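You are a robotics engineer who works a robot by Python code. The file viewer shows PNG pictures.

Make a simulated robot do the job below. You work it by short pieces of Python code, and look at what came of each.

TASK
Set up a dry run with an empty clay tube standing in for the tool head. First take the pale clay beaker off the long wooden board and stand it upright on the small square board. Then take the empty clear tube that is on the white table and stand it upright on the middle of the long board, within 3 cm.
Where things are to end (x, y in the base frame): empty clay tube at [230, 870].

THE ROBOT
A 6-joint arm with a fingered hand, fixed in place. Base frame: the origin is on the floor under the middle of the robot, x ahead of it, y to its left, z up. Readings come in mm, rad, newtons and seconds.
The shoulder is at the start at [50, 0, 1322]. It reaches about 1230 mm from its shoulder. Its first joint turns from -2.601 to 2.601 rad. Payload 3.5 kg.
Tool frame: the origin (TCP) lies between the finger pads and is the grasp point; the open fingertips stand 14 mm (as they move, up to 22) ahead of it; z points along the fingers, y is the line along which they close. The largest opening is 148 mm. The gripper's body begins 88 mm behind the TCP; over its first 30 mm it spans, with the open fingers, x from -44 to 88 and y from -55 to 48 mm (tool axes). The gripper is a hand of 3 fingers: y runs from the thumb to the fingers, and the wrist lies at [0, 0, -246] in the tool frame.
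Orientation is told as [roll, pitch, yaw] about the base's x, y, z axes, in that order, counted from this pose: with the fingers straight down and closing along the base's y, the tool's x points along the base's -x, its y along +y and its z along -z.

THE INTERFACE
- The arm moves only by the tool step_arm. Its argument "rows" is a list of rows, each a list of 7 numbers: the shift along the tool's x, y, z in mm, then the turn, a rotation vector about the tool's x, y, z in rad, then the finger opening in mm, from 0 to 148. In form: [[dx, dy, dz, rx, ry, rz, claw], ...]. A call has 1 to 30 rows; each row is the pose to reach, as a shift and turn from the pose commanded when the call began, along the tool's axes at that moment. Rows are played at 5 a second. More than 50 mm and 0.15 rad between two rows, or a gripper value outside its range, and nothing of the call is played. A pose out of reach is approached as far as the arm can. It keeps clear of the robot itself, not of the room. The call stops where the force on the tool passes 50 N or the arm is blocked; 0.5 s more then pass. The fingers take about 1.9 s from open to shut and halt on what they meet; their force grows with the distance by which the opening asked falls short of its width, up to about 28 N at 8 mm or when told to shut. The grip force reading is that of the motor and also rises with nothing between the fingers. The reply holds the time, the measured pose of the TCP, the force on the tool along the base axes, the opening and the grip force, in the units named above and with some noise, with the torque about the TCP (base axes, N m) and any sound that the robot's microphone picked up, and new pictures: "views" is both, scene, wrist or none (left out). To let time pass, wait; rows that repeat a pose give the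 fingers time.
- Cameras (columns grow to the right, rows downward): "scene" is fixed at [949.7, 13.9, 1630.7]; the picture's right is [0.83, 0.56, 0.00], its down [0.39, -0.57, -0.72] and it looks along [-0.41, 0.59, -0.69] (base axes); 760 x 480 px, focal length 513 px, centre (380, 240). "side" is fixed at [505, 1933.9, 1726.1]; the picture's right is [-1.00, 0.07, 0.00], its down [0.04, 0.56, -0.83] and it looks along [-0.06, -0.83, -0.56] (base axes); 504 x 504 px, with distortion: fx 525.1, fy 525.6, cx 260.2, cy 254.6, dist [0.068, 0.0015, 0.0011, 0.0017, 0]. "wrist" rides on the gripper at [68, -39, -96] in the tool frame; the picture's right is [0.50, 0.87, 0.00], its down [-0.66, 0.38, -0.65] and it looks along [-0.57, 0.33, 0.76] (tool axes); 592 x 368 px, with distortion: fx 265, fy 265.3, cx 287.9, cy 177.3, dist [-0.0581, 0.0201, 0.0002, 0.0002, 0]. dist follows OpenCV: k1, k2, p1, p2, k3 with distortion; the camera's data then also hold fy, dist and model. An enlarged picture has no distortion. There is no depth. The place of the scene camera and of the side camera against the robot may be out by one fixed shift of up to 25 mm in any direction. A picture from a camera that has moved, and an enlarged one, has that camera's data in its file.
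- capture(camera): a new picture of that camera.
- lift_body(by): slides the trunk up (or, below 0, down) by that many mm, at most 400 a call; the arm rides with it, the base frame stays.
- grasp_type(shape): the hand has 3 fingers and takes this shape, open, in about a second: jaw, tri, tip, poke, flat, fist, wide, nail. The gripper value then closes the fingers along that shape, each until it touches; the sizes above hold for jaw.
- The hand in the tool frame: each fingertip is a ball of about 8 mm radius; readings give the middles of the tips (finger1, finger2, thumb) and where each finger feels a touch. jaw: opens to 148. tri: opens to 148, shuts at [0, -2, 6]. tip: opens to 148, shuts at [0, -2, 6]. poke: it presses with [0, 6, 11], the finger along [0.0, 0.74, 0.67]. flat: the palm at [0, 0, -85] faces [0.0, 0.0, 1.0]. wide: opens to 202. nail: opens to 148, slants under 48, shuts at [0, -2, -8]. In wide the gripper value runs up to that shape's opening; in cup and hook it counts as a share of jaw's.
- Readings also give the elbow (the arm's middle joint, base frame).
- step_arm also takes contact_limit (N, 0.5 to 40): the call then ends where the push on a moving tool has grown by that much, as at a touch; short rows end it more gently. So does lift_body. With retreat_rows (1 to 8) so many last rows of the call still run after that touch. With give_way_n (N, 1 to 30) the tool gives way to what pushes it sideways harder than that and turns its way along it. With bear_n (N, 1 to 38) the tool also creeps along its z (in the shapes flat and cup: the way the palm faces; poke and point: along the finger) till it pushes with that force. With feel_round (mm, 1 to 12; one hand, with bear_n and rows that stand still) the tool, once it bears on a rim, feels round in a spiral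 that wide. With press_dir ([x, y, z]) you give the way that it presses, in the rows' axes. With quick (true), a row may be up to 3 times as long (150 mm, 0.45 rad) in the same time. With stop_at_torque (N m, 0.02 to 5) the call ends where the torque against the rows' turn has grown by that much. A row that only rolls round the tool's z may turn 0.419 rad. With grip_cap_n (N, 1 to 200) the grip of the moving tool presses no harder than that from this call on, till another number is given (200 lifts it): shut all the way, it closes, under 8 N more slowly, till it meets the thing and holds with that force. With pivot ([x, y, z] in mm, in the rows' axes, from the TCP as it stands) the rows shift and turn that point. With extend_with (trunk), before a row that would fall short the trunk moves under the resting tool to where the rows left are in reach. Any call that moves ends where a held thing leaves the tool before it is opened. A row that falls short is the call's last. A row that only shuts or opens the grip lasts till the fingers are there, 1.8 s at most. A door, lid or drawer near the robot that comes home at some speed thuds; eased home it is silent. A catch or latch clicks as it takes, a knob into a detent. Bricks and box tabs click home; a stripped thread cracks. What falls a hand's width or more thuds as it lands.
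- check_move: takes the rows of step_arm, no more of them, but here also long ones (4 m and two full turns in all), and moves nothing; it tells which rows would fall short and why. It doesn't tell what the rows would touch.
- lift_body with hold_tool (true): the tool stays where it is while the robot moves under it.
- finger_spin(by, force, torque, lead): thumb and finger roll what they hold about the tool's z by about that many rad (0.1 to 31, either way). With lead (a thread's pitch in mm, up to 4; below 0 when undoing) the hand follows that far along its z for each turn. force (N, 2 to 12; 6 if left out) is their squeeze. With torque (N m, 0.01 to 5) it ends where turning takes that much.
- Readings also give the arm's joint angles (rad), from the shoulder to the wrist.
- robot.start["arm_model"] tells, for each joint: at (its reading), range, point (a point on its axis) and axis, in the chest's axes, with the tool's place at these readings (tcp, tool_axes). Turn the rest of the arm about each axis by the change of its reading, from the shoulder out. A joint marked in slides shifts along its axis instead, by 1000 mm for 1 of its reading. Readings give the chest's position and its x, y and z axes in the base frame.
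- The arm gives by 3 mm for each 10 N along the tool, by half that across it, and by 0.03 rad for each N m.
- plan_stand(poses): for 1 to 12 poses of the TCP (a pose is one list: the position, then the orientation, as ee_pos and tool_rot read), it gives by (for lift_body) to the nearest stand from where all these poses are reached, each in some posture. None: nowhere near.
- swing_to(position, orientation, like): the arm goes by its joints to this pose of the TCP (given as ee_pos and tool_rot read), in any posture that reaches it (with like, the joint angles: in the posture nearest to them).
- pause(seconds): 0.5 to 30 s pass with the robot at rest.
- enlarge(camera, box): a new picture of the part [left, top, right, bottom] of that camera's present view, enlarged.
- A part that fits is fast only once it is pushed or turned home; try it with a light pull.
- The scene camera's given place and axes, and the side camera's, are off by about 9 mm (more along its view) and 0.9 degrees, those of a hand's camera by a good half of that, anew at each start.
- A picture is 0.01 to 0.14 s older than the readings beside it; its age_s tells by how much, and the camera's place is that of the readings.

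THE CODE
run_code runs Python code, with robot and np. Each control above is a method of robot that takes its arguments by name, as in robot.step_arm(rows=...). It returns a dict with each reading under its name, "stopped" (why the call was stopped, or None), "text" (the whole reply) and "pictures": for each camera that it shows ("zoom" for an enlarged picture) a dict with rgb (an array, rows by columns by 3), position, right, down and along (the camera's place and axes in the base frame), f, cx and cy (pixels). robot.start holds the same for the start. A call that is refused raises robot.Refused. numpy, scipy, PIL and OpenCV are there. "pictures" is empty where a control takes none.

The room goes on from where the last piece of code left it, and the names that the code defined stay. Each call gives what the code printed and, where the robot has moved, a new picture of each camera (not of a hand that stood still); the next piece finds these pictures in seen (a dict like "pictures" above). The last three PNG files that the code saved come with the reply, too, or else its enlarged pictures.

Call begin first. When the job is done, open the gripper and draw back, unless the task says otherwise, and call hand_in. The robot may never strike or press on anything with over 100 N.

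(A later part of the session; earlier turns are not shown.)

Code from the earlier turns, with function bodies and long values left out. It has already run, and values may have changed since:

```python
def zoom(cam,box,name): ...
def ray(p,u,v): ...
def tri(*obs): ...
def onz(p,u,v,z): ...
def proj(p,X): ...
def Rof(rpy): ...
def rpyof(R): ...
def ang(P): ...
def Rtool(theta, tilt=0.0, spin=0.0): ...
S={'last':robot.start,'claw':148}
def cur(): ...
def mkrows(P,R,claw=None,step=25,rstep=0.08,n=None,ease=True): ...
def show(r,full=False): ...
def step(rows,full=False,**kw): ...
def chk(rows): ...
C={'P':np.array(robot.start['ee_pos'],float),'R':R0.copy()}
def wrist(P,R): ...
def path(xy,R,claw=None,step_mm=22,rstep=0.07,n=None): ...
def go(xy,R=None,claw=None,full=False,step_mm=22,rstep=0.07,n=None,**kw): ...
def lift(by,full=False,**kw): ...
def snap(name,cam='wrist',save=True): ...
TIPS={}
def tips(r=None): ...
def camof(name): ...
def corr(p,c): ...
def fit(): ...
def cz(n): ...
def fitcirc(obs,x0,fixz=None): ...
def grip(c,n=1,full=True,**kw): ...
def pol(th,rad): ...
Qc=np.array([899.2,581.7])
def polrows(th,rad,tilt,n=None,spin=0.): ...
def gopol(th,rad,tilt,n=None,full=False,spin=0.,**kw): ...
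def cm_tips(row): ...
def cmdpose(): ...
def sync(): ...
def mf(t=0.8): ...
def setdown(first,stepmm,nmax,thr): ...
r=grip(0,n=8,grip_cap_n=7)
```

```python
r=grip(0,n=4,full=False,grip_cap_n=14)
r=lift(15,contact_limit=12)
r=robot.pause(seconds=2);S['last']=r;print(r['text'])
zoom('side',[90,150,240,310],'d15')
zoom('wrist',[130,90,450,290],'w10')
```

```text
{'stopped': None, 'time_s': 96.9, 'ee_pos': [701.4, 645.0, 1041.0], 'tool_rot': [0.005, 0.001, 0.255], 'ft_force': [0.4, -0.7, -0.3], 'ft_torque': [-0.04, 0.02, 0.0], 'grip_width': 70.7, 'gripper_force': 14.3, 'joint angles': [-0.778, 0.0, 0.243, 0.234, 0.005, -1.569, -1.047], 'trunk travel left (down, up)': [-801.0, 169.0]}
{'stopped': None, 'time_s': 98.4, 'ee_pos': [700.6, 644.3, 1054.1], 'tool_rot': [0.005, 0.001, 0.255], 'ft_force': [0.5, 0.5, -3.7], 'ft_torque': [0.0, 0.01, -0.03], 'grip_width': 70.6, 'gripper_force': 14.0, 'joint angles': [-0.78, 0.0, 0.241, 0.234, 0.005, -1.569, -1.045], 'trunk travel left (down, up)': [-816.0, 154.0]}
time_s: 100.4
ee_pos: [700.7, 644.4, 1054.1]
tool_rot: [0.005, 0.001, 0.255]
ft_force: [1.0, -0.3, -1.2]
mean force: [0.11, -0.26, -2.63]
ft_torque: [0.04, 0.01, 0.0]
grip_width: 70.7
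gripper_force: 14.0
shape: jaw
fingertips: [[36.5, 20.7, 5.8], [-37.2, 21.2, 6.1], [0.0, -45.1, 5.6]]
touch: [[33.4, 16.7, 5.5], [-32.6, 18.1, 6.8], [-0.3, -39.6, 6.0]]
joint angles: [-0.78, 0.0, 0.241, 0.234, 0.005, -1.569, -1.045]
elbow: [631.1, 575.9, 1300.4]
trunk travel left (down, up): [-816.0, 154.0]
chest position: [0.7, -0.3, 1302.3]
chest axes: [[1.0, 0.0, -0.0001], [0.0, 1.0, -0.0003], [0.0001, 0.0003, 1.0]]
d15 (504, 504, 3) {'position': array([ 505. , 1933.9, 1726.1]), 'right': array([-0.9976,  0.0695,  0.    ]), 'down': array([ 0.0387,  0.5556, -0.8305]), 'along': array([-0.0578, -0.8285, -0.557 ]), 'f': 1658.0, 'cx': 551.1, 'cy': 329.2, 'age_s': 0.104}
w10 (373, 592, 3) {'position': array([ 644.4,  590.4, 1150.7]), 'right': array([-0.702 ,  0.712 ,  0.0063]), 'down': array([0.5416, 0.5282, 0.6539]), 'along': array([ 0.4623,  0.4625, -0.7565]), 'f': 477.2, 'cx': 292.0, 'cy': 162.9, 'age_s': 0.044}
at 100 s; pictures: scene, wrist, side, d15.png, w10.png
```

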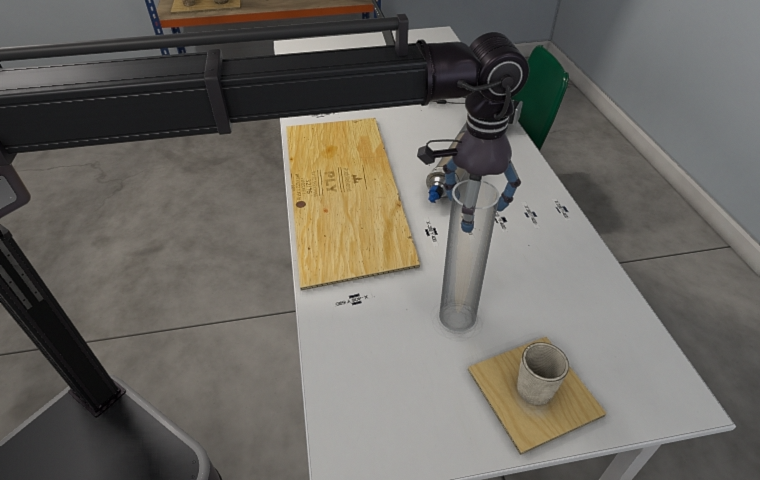

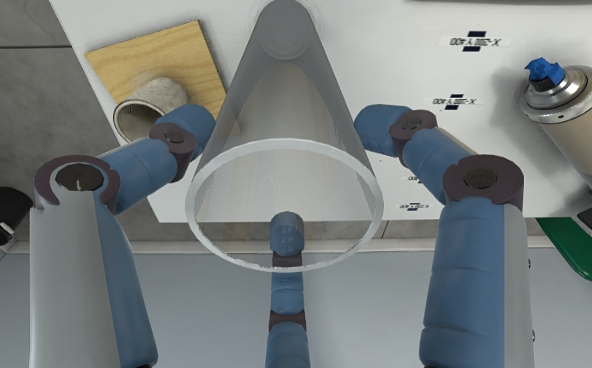

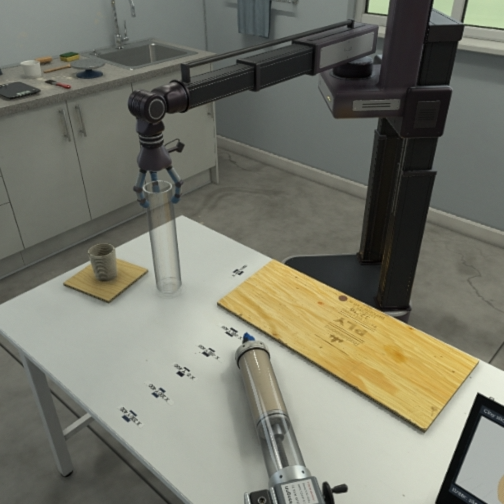

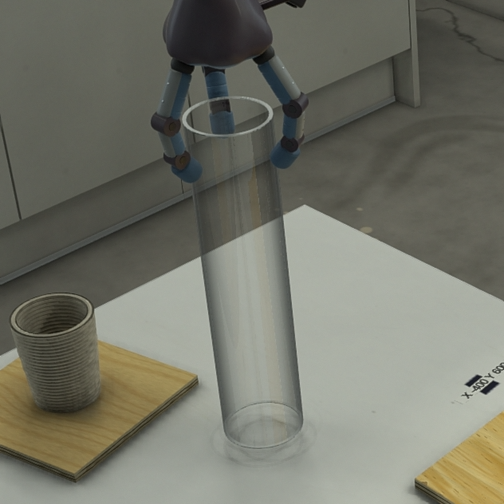

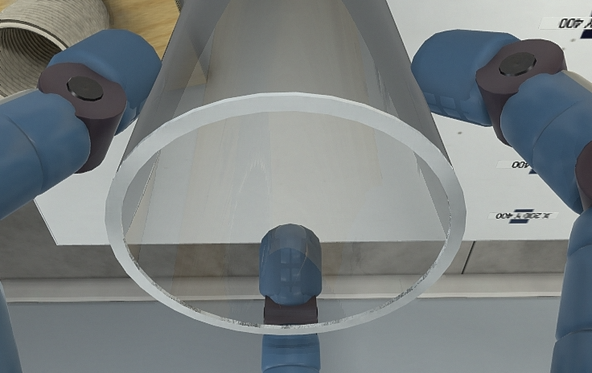

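```python
print('nozzle',tri((cz('a4'),568,220),(cz('b3'),80,264)))
G=np.array([231.,868.5]);thG=ang(G);rG=np.hypot(G[0]-50,G[1])
r=lift(85)
ok=r['stopped'] is None
if ok: ok=gopol(1.07,845,0.,n=26)
if ok: ok=gopol(thG,rG,0.,n=26,full=True)
print(ok,C['P'],rpyof(C['R']))
r=robot.pause(seconds=1);S['last']=r
zoom('scene',[250,20,450,300],'s16')
zoom('side',[240,150,430,340],'d16')
```

```text
nozzle (array([478.7, 922.6, 785.9]), [0.3, 0.3])
{'stopped': None, 'time_s': 102.0, 'ee_pos': [701.0, 646.0, 1140.2], 'tool_rot': [0.004, 0.001, 0.255], 'ft_force': [0.5, 0.0, -3.3], 'ft_torque': [0.01, 0.0, -0.04], 'grip_width': 71.0, 'gripper_force': 14.1, 'joint angles': [-0.78, 0.0, 0.243, 0.234, 0.003, -1.569, -1.045], 'trunk travel left (down, up)': [-901.0, 69.0]}
{'stopped': None, 'time_s': 107.7, 'ee_pos': [456.0, 742.5, 1141.7], 'tool_rot': [0.0, -0.002, 0.543], 'ft_force': [0.1, -0.4, -2.9], 'ft_torque': [-0.01, 0.0, 0.02], 'grip_width': 71.6, 'gripper_force': 13.6, 'joint angles': [-1.07, 0.0, 0.206, 0.199, -0.002, -1.569, -1.045], 'trunk travel left (down, up)': [-901.0, 69.0]}
time_s: 113.6
ee_pos: [232.7, 868.6, 1140.1]
tool_rot: [-0.002, -0.002, 0.841]
ft_force: [0.2, 0.2, -2.8]
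ft_torque: [-0.01, 0.0, 0.05]
grip_width: 71.7
gripper_force: 13.8
shape: jaw
fingertips: [[37.2, 19.4, 5.9], [-37.0, 20.2, 6.4], [-0.1, -45.9, 5.7]]
touch: [[33.1, 16.4, 5.8], [-33.1, 17.7, 5.7], [-1.4, -41.5, 5.6]]
joint angles: [-1.367, 0.0, 0.227, 0.22, -0.002, -1.569, -1.045]
elbow: [209.0, 768.9, 1385.3]
joints allow a turn about the tool's z of: [4.014, -1.92]
trunk travel left (down, up): [-901.0, 69.0]
chest position: [1.0, 0.4, 1386.3]
chest axes: [[1.0, 0.0, 0.0], [0.0, 1.0, -0.0004], [0.0, 0.0004, 1.0]]
True [ 231.45649089  868.09021338 1140.00018379] [0.0000888  0.0000793  0.84190989]
s16 (480, 760, 3) {'position': array([ 949.7,   13.9, 1630.7]), 'right': array([0.826 , 0.5637, 0.    ]), 'down': array([ 0.3911, -0.5731, -0.7202]), 'along': array([-0.406 ,  0.5949, -0.6938]), 'f': 879.7, 'cx': 431.4, 'cy': 377.1, 'age_s': 0.115}
d16 (504, 504, 3) {'position': array([ 505. , 1933.9, 1726.1]), 'right': array([-0.9976,  0.0695,  0.    ]), 'down': array([ 0.0387,  0.5556, -0.8305]), 'along': array([-0.0578, -0.8285, -0.557 ]), 'f': 1397.0, 'cx': 54.8, 'cy': 277.3, 'age_s': 0.074}
at 115 s; pictures: scene, wrist, side, s16.png, d16.png
```

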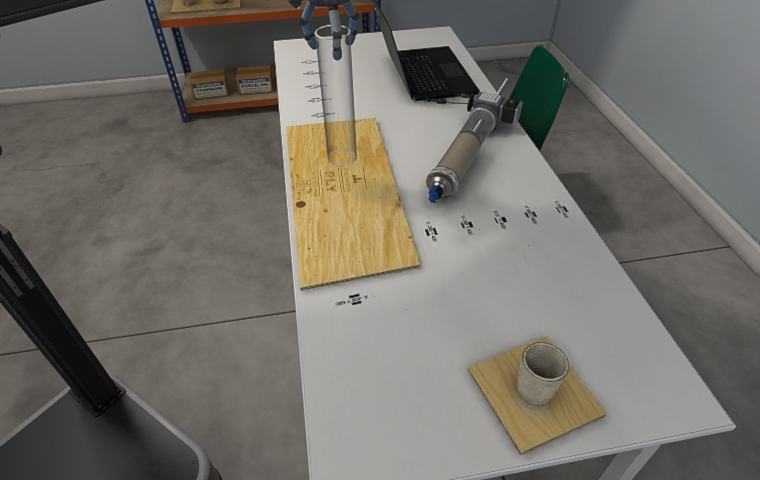

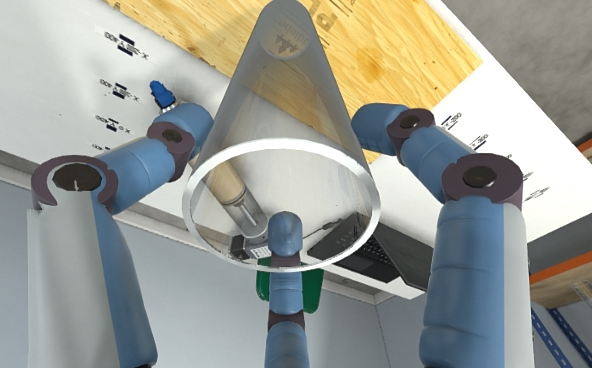

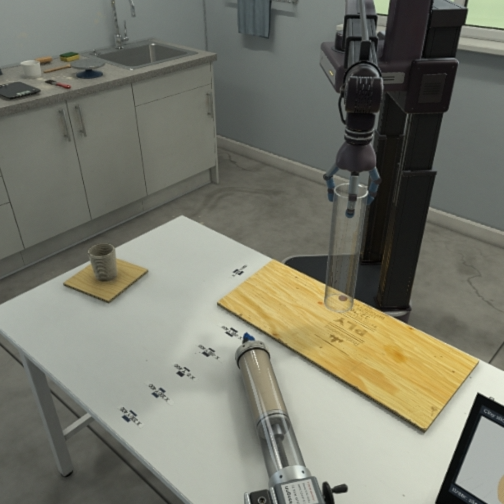

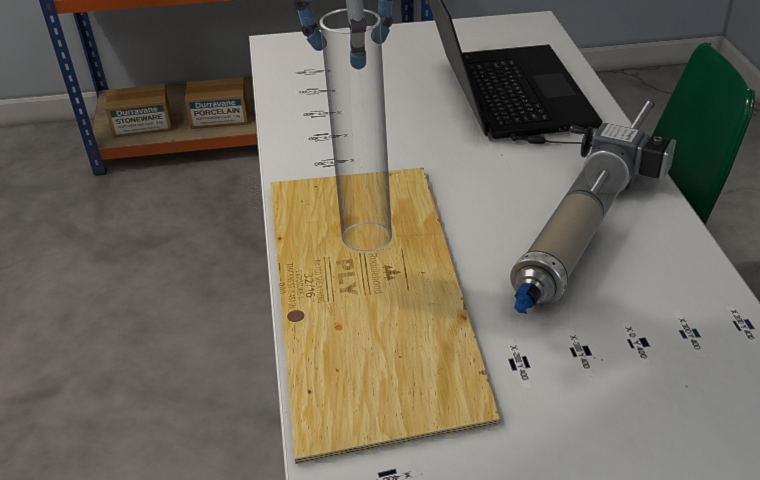

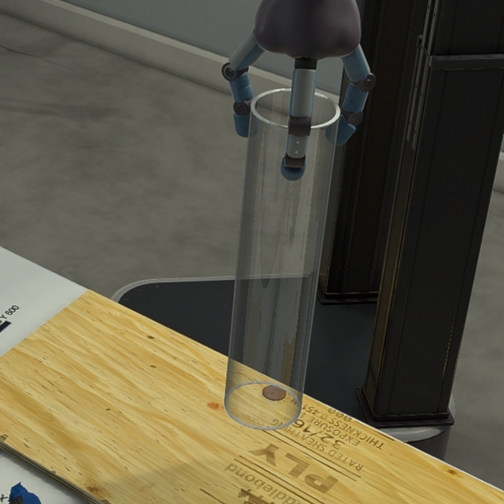

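```python
print('bottom',tri((cz('s16'),367,236),(cz('d16'),263,406)),'top',tri((cz('s16'),351,20),(cz('d16'),295,108)))
r=lift(-76,contact_limit=3,full=True)
zoom('scene',[295,140,395,220],'s17')
zoom('side',[295,270,375,350],'d17')
```

```text
bottom (array([233.5, 869.6, 839.1]), [0.3, 0.3]) top (array([ 233.3,  868.2, 1167.4]), [0.5, 0.5])
time_s: 119.9
ee_pos: [230.4, 869.0, 1064.2]
tool_rot: [-0.002, -0.002, 0.841]
ft_force: [0.5, -0.5, -2.7]
ft_torque: [-0.01, 0.02, -0.01]
grip_width: 71.7
gripper_force: 14.4
shape: jaw
fingertips: [[37.2, 19.4, 5.9], [-37.0, 20.2, 6.4], [-0.1, -45.9, 5.7]]
touch: [[33.7, 16.2, 5.2], [-33.0, 16.1, 5.4], [-0.9, -41.1, 6.0]]
joint angles: [-1.367, 0.0, 0.227, 0.22, -0.002, -1.569, -1.045]
elbow: [210.6, 770.0, 1309.2]
trunk travel left (down, up): [-825.0, 145.0]
chest position: [0.2, -0.4, 1311.3]
chest axes: [[1.0, 0.0, 0.0], [0.0, 1.0, -0.0004], [0.0, 0.0004, 1.0]]
s17 (480, 760, 3) {'position': array([ 949.7,   13.9, 1630.7]), 'right': array([0.826 , 0.5637, 0.    ]), 'down': array([ 0.3911, -0.5731, -0.7202]), 'along': array([-0.406 ,  0.5949, -0.6938]), 'f': 3078.9, 'cx': 590.0, 'cy': 600.0, 'age_s': 0.108}
d17 (504, 504, 3) {'position': array([ 505. , 1933.9, 1726.1]), 'right': array([-0.9976,  0.0695,  0.    ]), 'down': array([ 0.0387,  0.5556, -0.8305]), 'along': array([-0.0578, -0.8285, -0.557 ]), 'f': 3321.2, 'cx': -219.1, 'cy': -97.0, 'age_s': 0.068}
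at 120 s; pictures: scene, wrist, side, s17.png, d17.png
```

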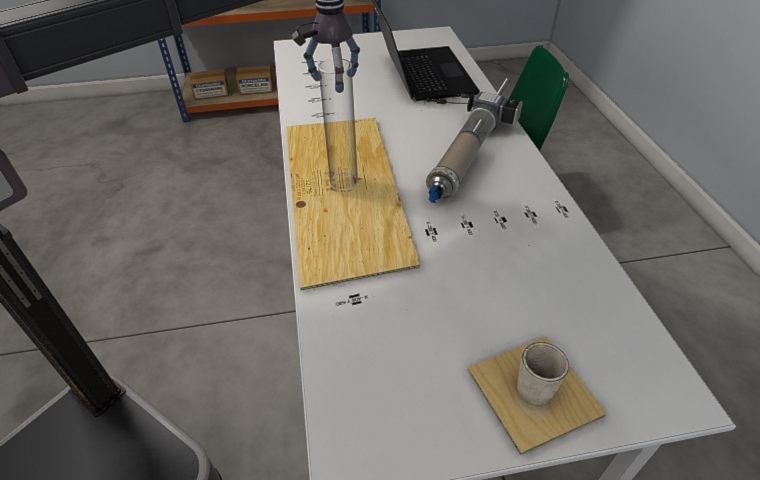

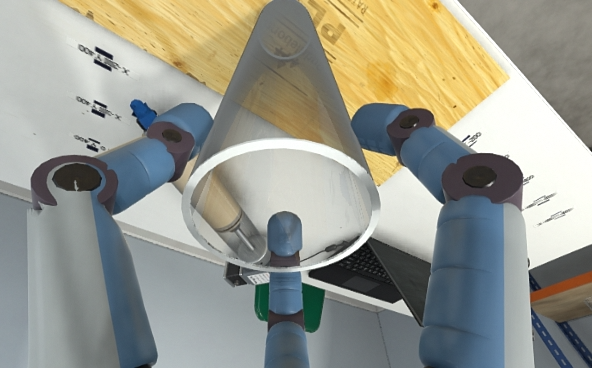

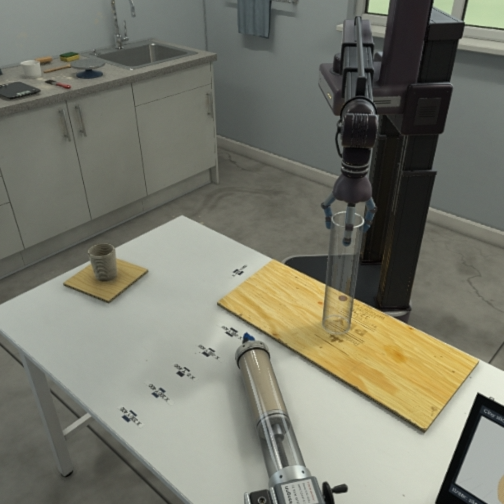

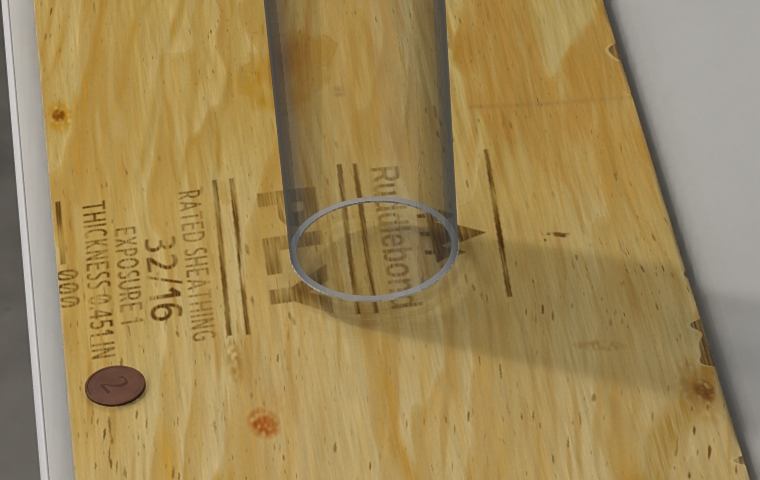

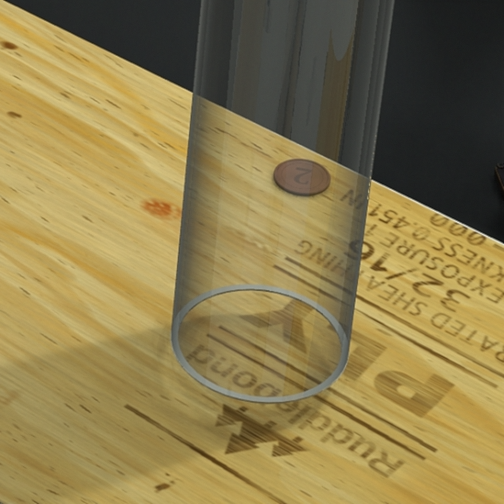

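```python
f=setdown(7,2,8,-0.5)
print(S['last']['text'])
zoom('scene',[295,140,395,220],'s18')
zoom('side',[295,270,375,350],'d18')
```

```text
{'stopped': None, 'time_s': 121.0, 'ee_pos': [231.5, 868.5, 1058.1], 'tool_rot': [-0.002, -0.002, 0.841], 'ft_force': [-0.1, -0.3, -2.7], 'ft_torque': [0.01, 0.02, 0.01], 'grip_width': 71.7, 'gripper_force': 13.7, 'joint angles': [-1.367, 0.0, 0.227, 0.22, -0.002, -1.569, -1.045], 'trunk travel left (down, up)': [-818.0, 152.0]}
   [231.6, 868.5, 1058.0] [ 0.14  0.37 -2.88]
{'stopped': None, 'time_s': 122.5, 'ee_pos': [230.1, 869.4, 1055.2], 'tool_rot': [-0.002, -0.002, 0.841], 'ft_force': [0.3, 0.8, -1.8], 'ft_torque': [-0.01, 0.01, 0.02], 'grip_width': 71.7, 'gripper_force': 14.0, 'joint angles': [-1.367, 0.0, 0.227, 0.22, -0.002, -1.569, -1.045], 'trunk travel left (down, up)': [-816.0, 154.0]}
   [230.0, 869.3, 1055.2] [ 0.19 -0.18 -2.76]
{'stopped': None, 'time_s': 124.2, 'ee_pos': [230.7, 869.4, 1053.9], 'tool_rot': [-0.002, -0.002, 0.841], 'ft_force': [0.1, -0.1, -2.3], 'ft_torque': [-0.01, -0.01, -0.01], 'grip_width': 71.7, 'gripper_force': 13.3, 'joint angles': [-1.367, 0.0, 0.227, 0.22, -0.002, -1.569, -1.045], 'trunk travel left (down, up)': [-814.0, 156.0]}
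   [230.1, 868.3, 1054.7] [-0.03 -0.07 -2.31]
{'stopped': None, 'time_s': 125.8, 'ee_pos': [230.3, 868.8, 1051.8], 'tool_rot': [-0.002, -0.002, 0.841], 'ft_force': [-0.1, -0.1, -0.5], 'ft_torque': [0.01, 0.03, -0.02], 'grip_width': 71.7, 'gripper_force': 13.8, 'joint angles': [-1.367, 0.0, 0.227, 0.22, -0.002, -1.569, -1.045], 'trunk travel left (down, up)': [-812.0, 158.0]}
   [230.3, 868.7, 1051.8] [ 0.23  0.56 -0.47]
time_s: 126.6
ee_pos: [230.3, 868.7, 1051.8]
tool_rot: [-0.002, -0.004, 0.841]
ft_force: [-0.3, 0.0, 0.4]
mean force: [0.23, 0.56, -0.47]
ft_torque: [0.02, -0.04, 0.02]
grip_width: 71.5
gripper_force: 14.5
shape: jaw
fingertips: [[37.2, 19.4, 5.9], [-37.3, 19.0, 5.4], [-0.1, -45.9, 5.7]]
touch: [[32.9, 16.1, 4.9], [-32.8, 15.1, 5.1], [-0.8, -40.6, 6.6]]
joint angles: [-1.367, 0.0, 0.227, 0.22, -0.003, -1.569, -1.045]
elbow: [208.5, 772.2, 1296.0]
trunk travel left (down, up): [-812.0, 158.0]
chest position: [-0.3, -0.1, 1296.9]
chest axes: [[1.0, 0.0, 0.0], [0.0, 1.0, -0.0002], [0.0, 0.0002, 1.0]]
s18 (480, 760, 3) {'position': array([ 949.7,   13.9, 1630.7]), 'right': array([0.826 , 0.5637, 0.    ]), 'down': array([ 0.3911, -0.5731, -0.7202]), 'along': array([-0.406 ,  0.5949, -0.6938]), 'f': 3078.9, 'cx': 590.0, 'cy': 600.0, 'age_s': 0.118}
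d18 (504, 504, 3) {'position': array([ 505. , 1933.9, 1726.1]), 'right': array([-0.9976,  0.0695,  0.    ]), 'down': array([ 0.0387,  0.5556, -0.8305]), 'along': array([-0.0578, -0.8285, -0.557 ]), 'f': 3321.2, 'cx': -219.1, 'cy': -97.0, 'age_s': 0.077}
at 127 s; pictures: scene, wrist, side, s18.png, d18.png
```

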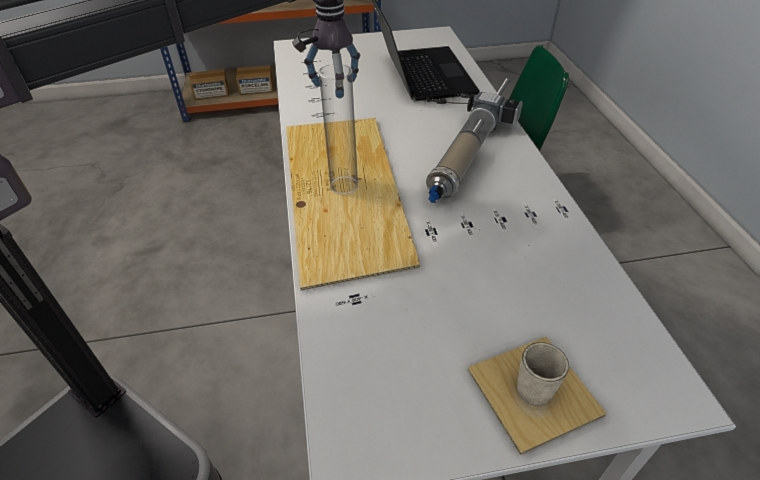

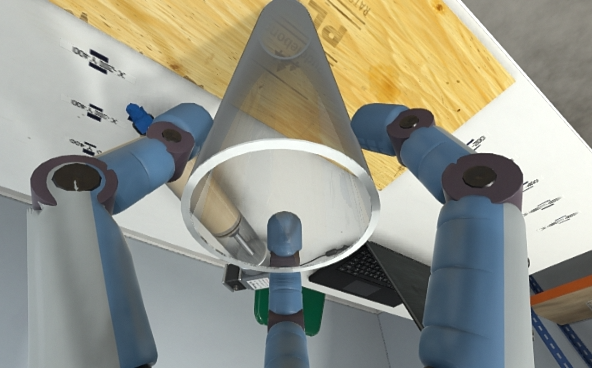

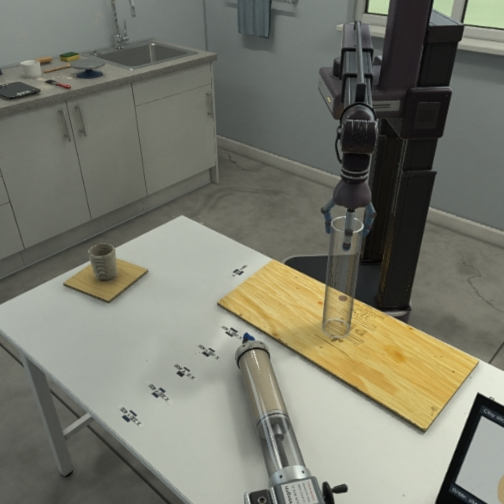

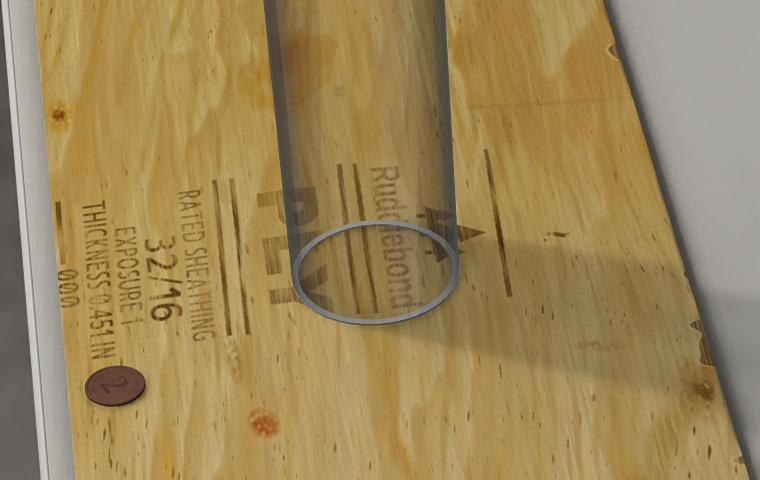

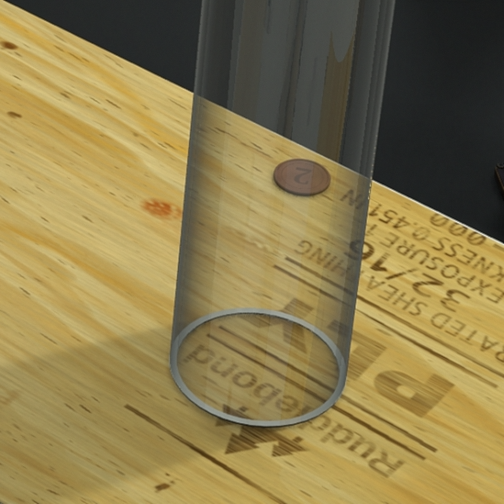

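```python
r=grip(0,n=4,full=False,grip_cap_n=4)
r=step([[0,0,0,0,0,0,c] for c in (76,80,85,92,105,125,148,148,148)],True)
r=robot.pause(seconds=1.5);S['last']=r
```

```text
{'stopped': None, 'time_s': 127.6, 'ee_pos': [230.4, 868.6, 1051.9], 'tool_rot': [-0.002, -0.004, 0.841], 'ft_force': [1.0, -0.3, 0.5], 'ft_torque': [-0.01, 0.01, -0.02], 'grip_width': 72.9, 'gripper_force': 3.8, 'joint angles': [-1.367, 0.0, 0.227, 0.22, -0.003, -1.569, -1.045], 'trunk travel left (down, up)': [-812.0, 158.0]}
time_s: 132.4
ee_pos: [230.2, 868.6, 1051.8]
tool_rot: [-0.002, -0.004, 0.841]
ft_force: [0.1, 0.1, 0.0]
mean force: [0.11, -0.13, 0.09]
ft_torque: [0.0, 0.0, -0.02]
grip_width: 147.9
gripper_force: 0.0
shape: jaw
fingertips: [[70.9, 40.9, 6.3], [-70.9, 41.3, 6.1], [-0.3, -81.4, 6.6]]
joint angles: [-1.367, 0.0, 0.227, 0.22, -0.002, -1.569, -1.045]
elbow: [208.5, 772.2, 1296.0]
joints allow a turn about the tool's z of: [4.014, -1.92]
trunk travel left (down, up): [-812.0, 158.0]
chest position: [-0.4, -0.1, 1296.9]
chest axes: [[1.0, 0.0, 0.0001], [0.0, 1.0, -0.0002], [-0.0001, 0.0002, 1.0]]
at 134 s; pictures: scene, wrist, side
```

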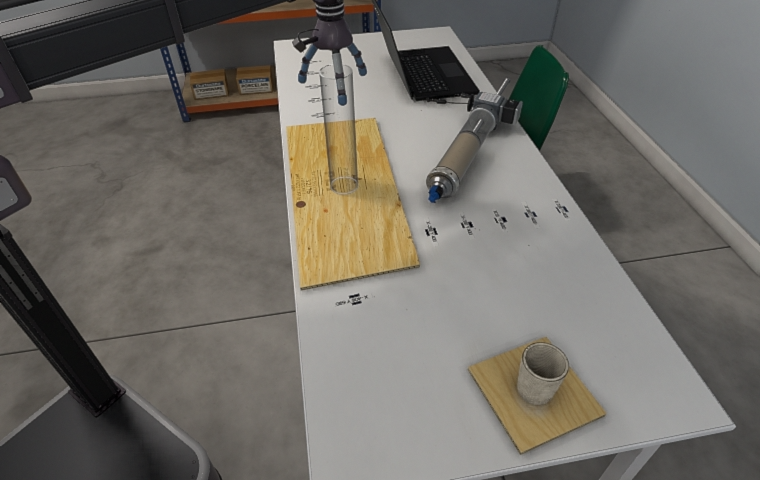

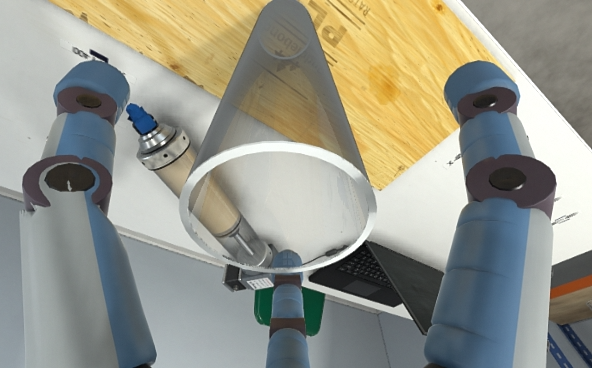

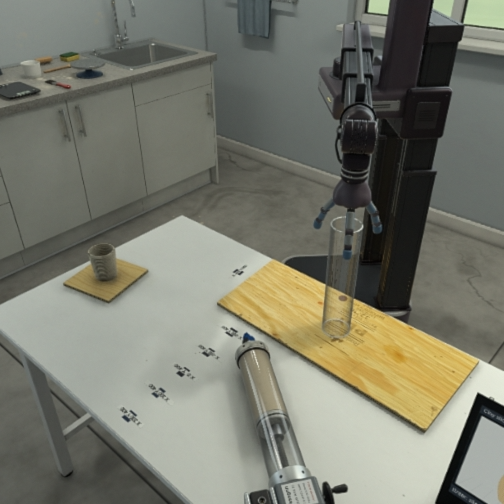

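```python
r=lift(60,contact_limit=2.5)
if r['stopped'] is None:
    r=lift(65)
    ok=gopol(thG,640,0.)
    if ok: ok=gopol(1.7,640,0.)
r=robot.pause(seconds=3);S['last']=r;print(r['text'])
zoom('scene',[260,50,440,300],'s19')
zoom('side',[260,200,420,360],'d19')
zoom('scene',[450,320,630,470],'s20')
```

```text
{'stopped': None, 'time_s': 138.1, 'ee_pos': [230.6, 867.7, 1111.2], 'tool_rot': [-0.002, -0.004, 0.841], 'ft_force': [0.3, -0.3, 0.2], 'ft_torque': [0.01, 0.01, -0.01], 'grip_width': 147.9, 'gripper_force': 0.0, 'joint angles': [-1.367, 0.0, 0.227, 0.22, -0.002, -1.569, -1.045], 'trunk travel left (down, up)': [-872.0, 98.0]}
{'stopped': None, 'time_s': 139.4, 'ee_pos': [230.5, 869.2, 1176.5], 'tool_rot': [-0.002, -0.002, 0.841], 'ft_force': [0.5, 0.1, -0.3], 'ft_torque': [-0.03, -0.03, -0.01], 'grip_width': 147.9, 'gripper_force': 0.1, 'joint angles': [-1.367, 0.0, 0.227, 0.22, -0.002, -1.569, -1.045], 'trunk travel left (down, up)': [-937.0, 33.0]}
{'stopped': None, 'time_s': 143.5, 'ee_pos': [180.1, 626.0, 1175.3], 'tool_rot': [-0.002, -0.004, 0.841], 'ft_force': [0.0, -0.3, 0.7], 'ft_torque': [-0.01, -0.02, 0.01], 'grip_width': 147.9, 'gripper_force': 0.0, 'joint angles': [-1.367, 0.0, 0.103, 0.096, -0.002, -1.569, -1.045], 'trunk travel left (down, up)': [-937.0, 33.0]}
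{'stopped': None, 'time_s': 147.2, 'ee_pos': [-32.5, 633.8, 1176.5], 'tool_rot': [-0.003, -0.002, 1.175], 'ft_force': [0.3, 0.6, 0.2], 'ft_torque': [-0.01, -0.02, 0.03], 'grip_width': 147.9, 'gripper_force': 0.0, 'joint angles': [-1.7, 0.0, 0.103, 0.098, -0.002, -1.571, -1.045], 'trunk travel left (down, up)': [-937.0, 33.0]}
time_s: 150.2
ee_pos: [-32.4, 633.8, 1176.5]
tool_rot: [-0.004, 0.0, 1.177]
ft_force: [-0.1, 0.1, 0.4]
mean force: [-0.13, 0.08, 0.0]
ft_torque: [0.01, 0.02, -0.01]
grip_width: 147.9
gripper_force: 0.0
shape: jaw
fingertips: [[70.9, 40.9, 6.3], [-70.9, 41.3, 6.1], [-0.3, -81.4, 6.6]]
joint angles: [-1.7, 0.0, 0.103, 0.098, -0.002, -1.571, -1.047]
elbow: [-19.0, 535.4, 1424.3]
trunk travel left (down, up): [-937.0, 33.0]
chest position: [-0.0, 0.2, 1422.4]
chest axes: [[1.0, 0.0, 0.0001], [0.0, 1.0, -0.0002], [-0.0001, 0.0002, 1.0]]
s19 (480, 760, 3) {'position': array([ 949.7,   13.9, 1630.7]), 'right': array([0.826 , 0.5637, 0.    ]), 'down': array([ 0.3911, -0.5731, -0.7202]), 'along': array([-0.406 ,  0.5949, -0.6938]), 'f': 985.3, 'cx': 437.6, 'cy': 364.8, 'age_s': 0.116}
d19 (504, 504, 3) {'position': array([ 505. , 1933.9, 1726.1]), 'right': array([-0.9976,  0.0695,  0.    ]), 'down': array([ 0.0387,  0.5556, -0.8305]), 'along': array([-0.0578, -0.8285, -0.557 ]), 'f': 1659.8, 'cx': 1.7, 'cy': 172.2, 'age_s': 0.075}
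s20 (480, 760, 3) {'position': array([ 949.7,   13.9, 1630.7]), 'right': array([0.826 , 0.5637, 0.    ]), 'down': array([ 0.3911, -0.5731, -0.7202]), 'along': array([-0.406 ,  0.5949, -0.6938]), 'f': 1642.1, 'cx': -132.0, 'cy': -256.0, 'age_s': 0.116}
at 150 s; pictures: scene, wrist, side, s19.png, d19.png, s20.png
```

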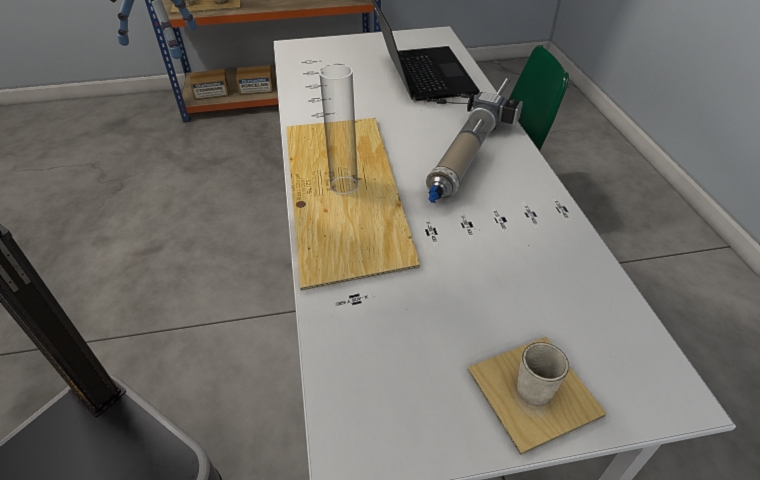

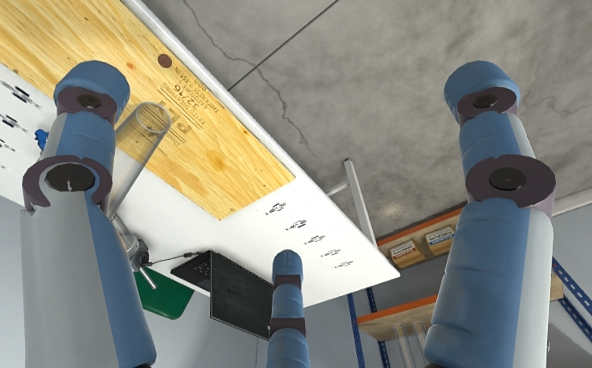

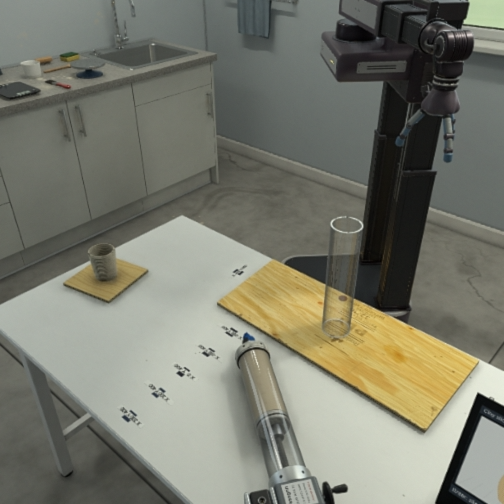

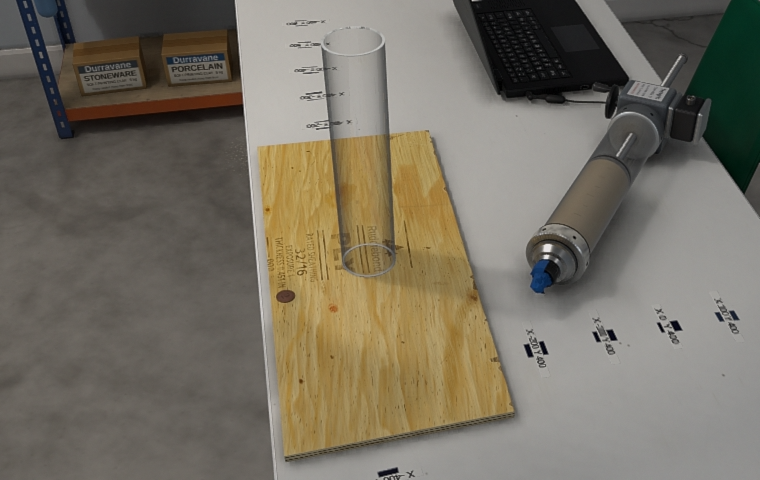

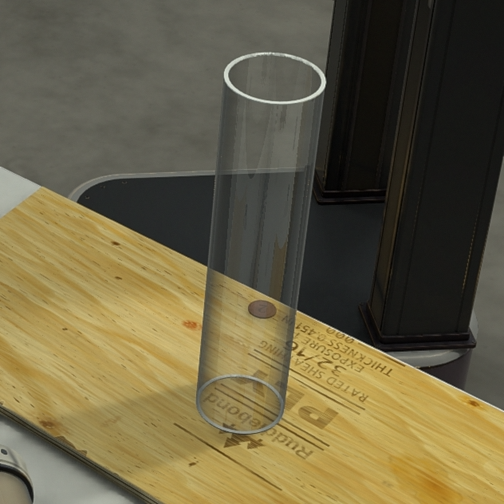

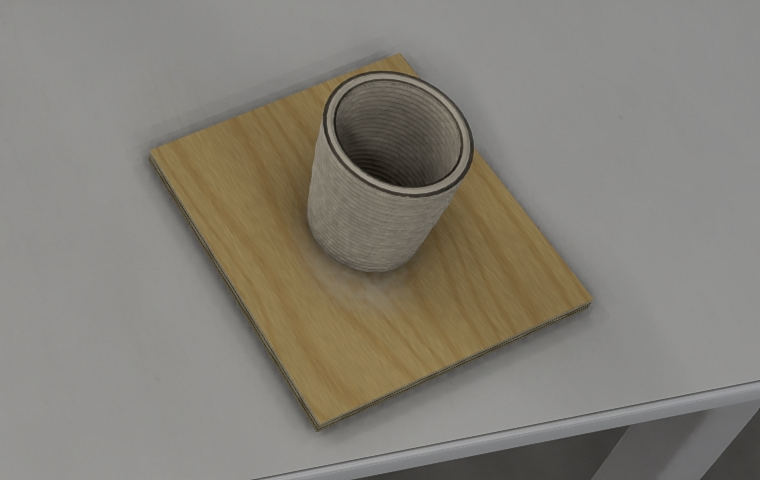

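```python
b=tri((cz('s19'),369,259),(cz('d19'),241,403));t=tri((cz('s19'),353,42),(cz('d19'),275,78))
print('tube bottom',b,'top',t,'off target',np.hypot(b[0][0]-230,b[0][1]-870))
print('beaker rim centre',onz(cz('s20'),398,134,845.5),'square middle',Qc)
```

```text
tube bottom (array([233.5, 868.4, 751. ]), [0.3, 0.3]) top (array([ 233.7,  867.2, 1076.6]), [0.7, 0.7]) off target 3.8483762809787807
beaker rim centre [899.8 580.1 845.5] square middle [899.2 581.7]
at 150 s; pictures: none, as the robot has not moved
```

Request:
hand_in()

```text
Handed in.
```

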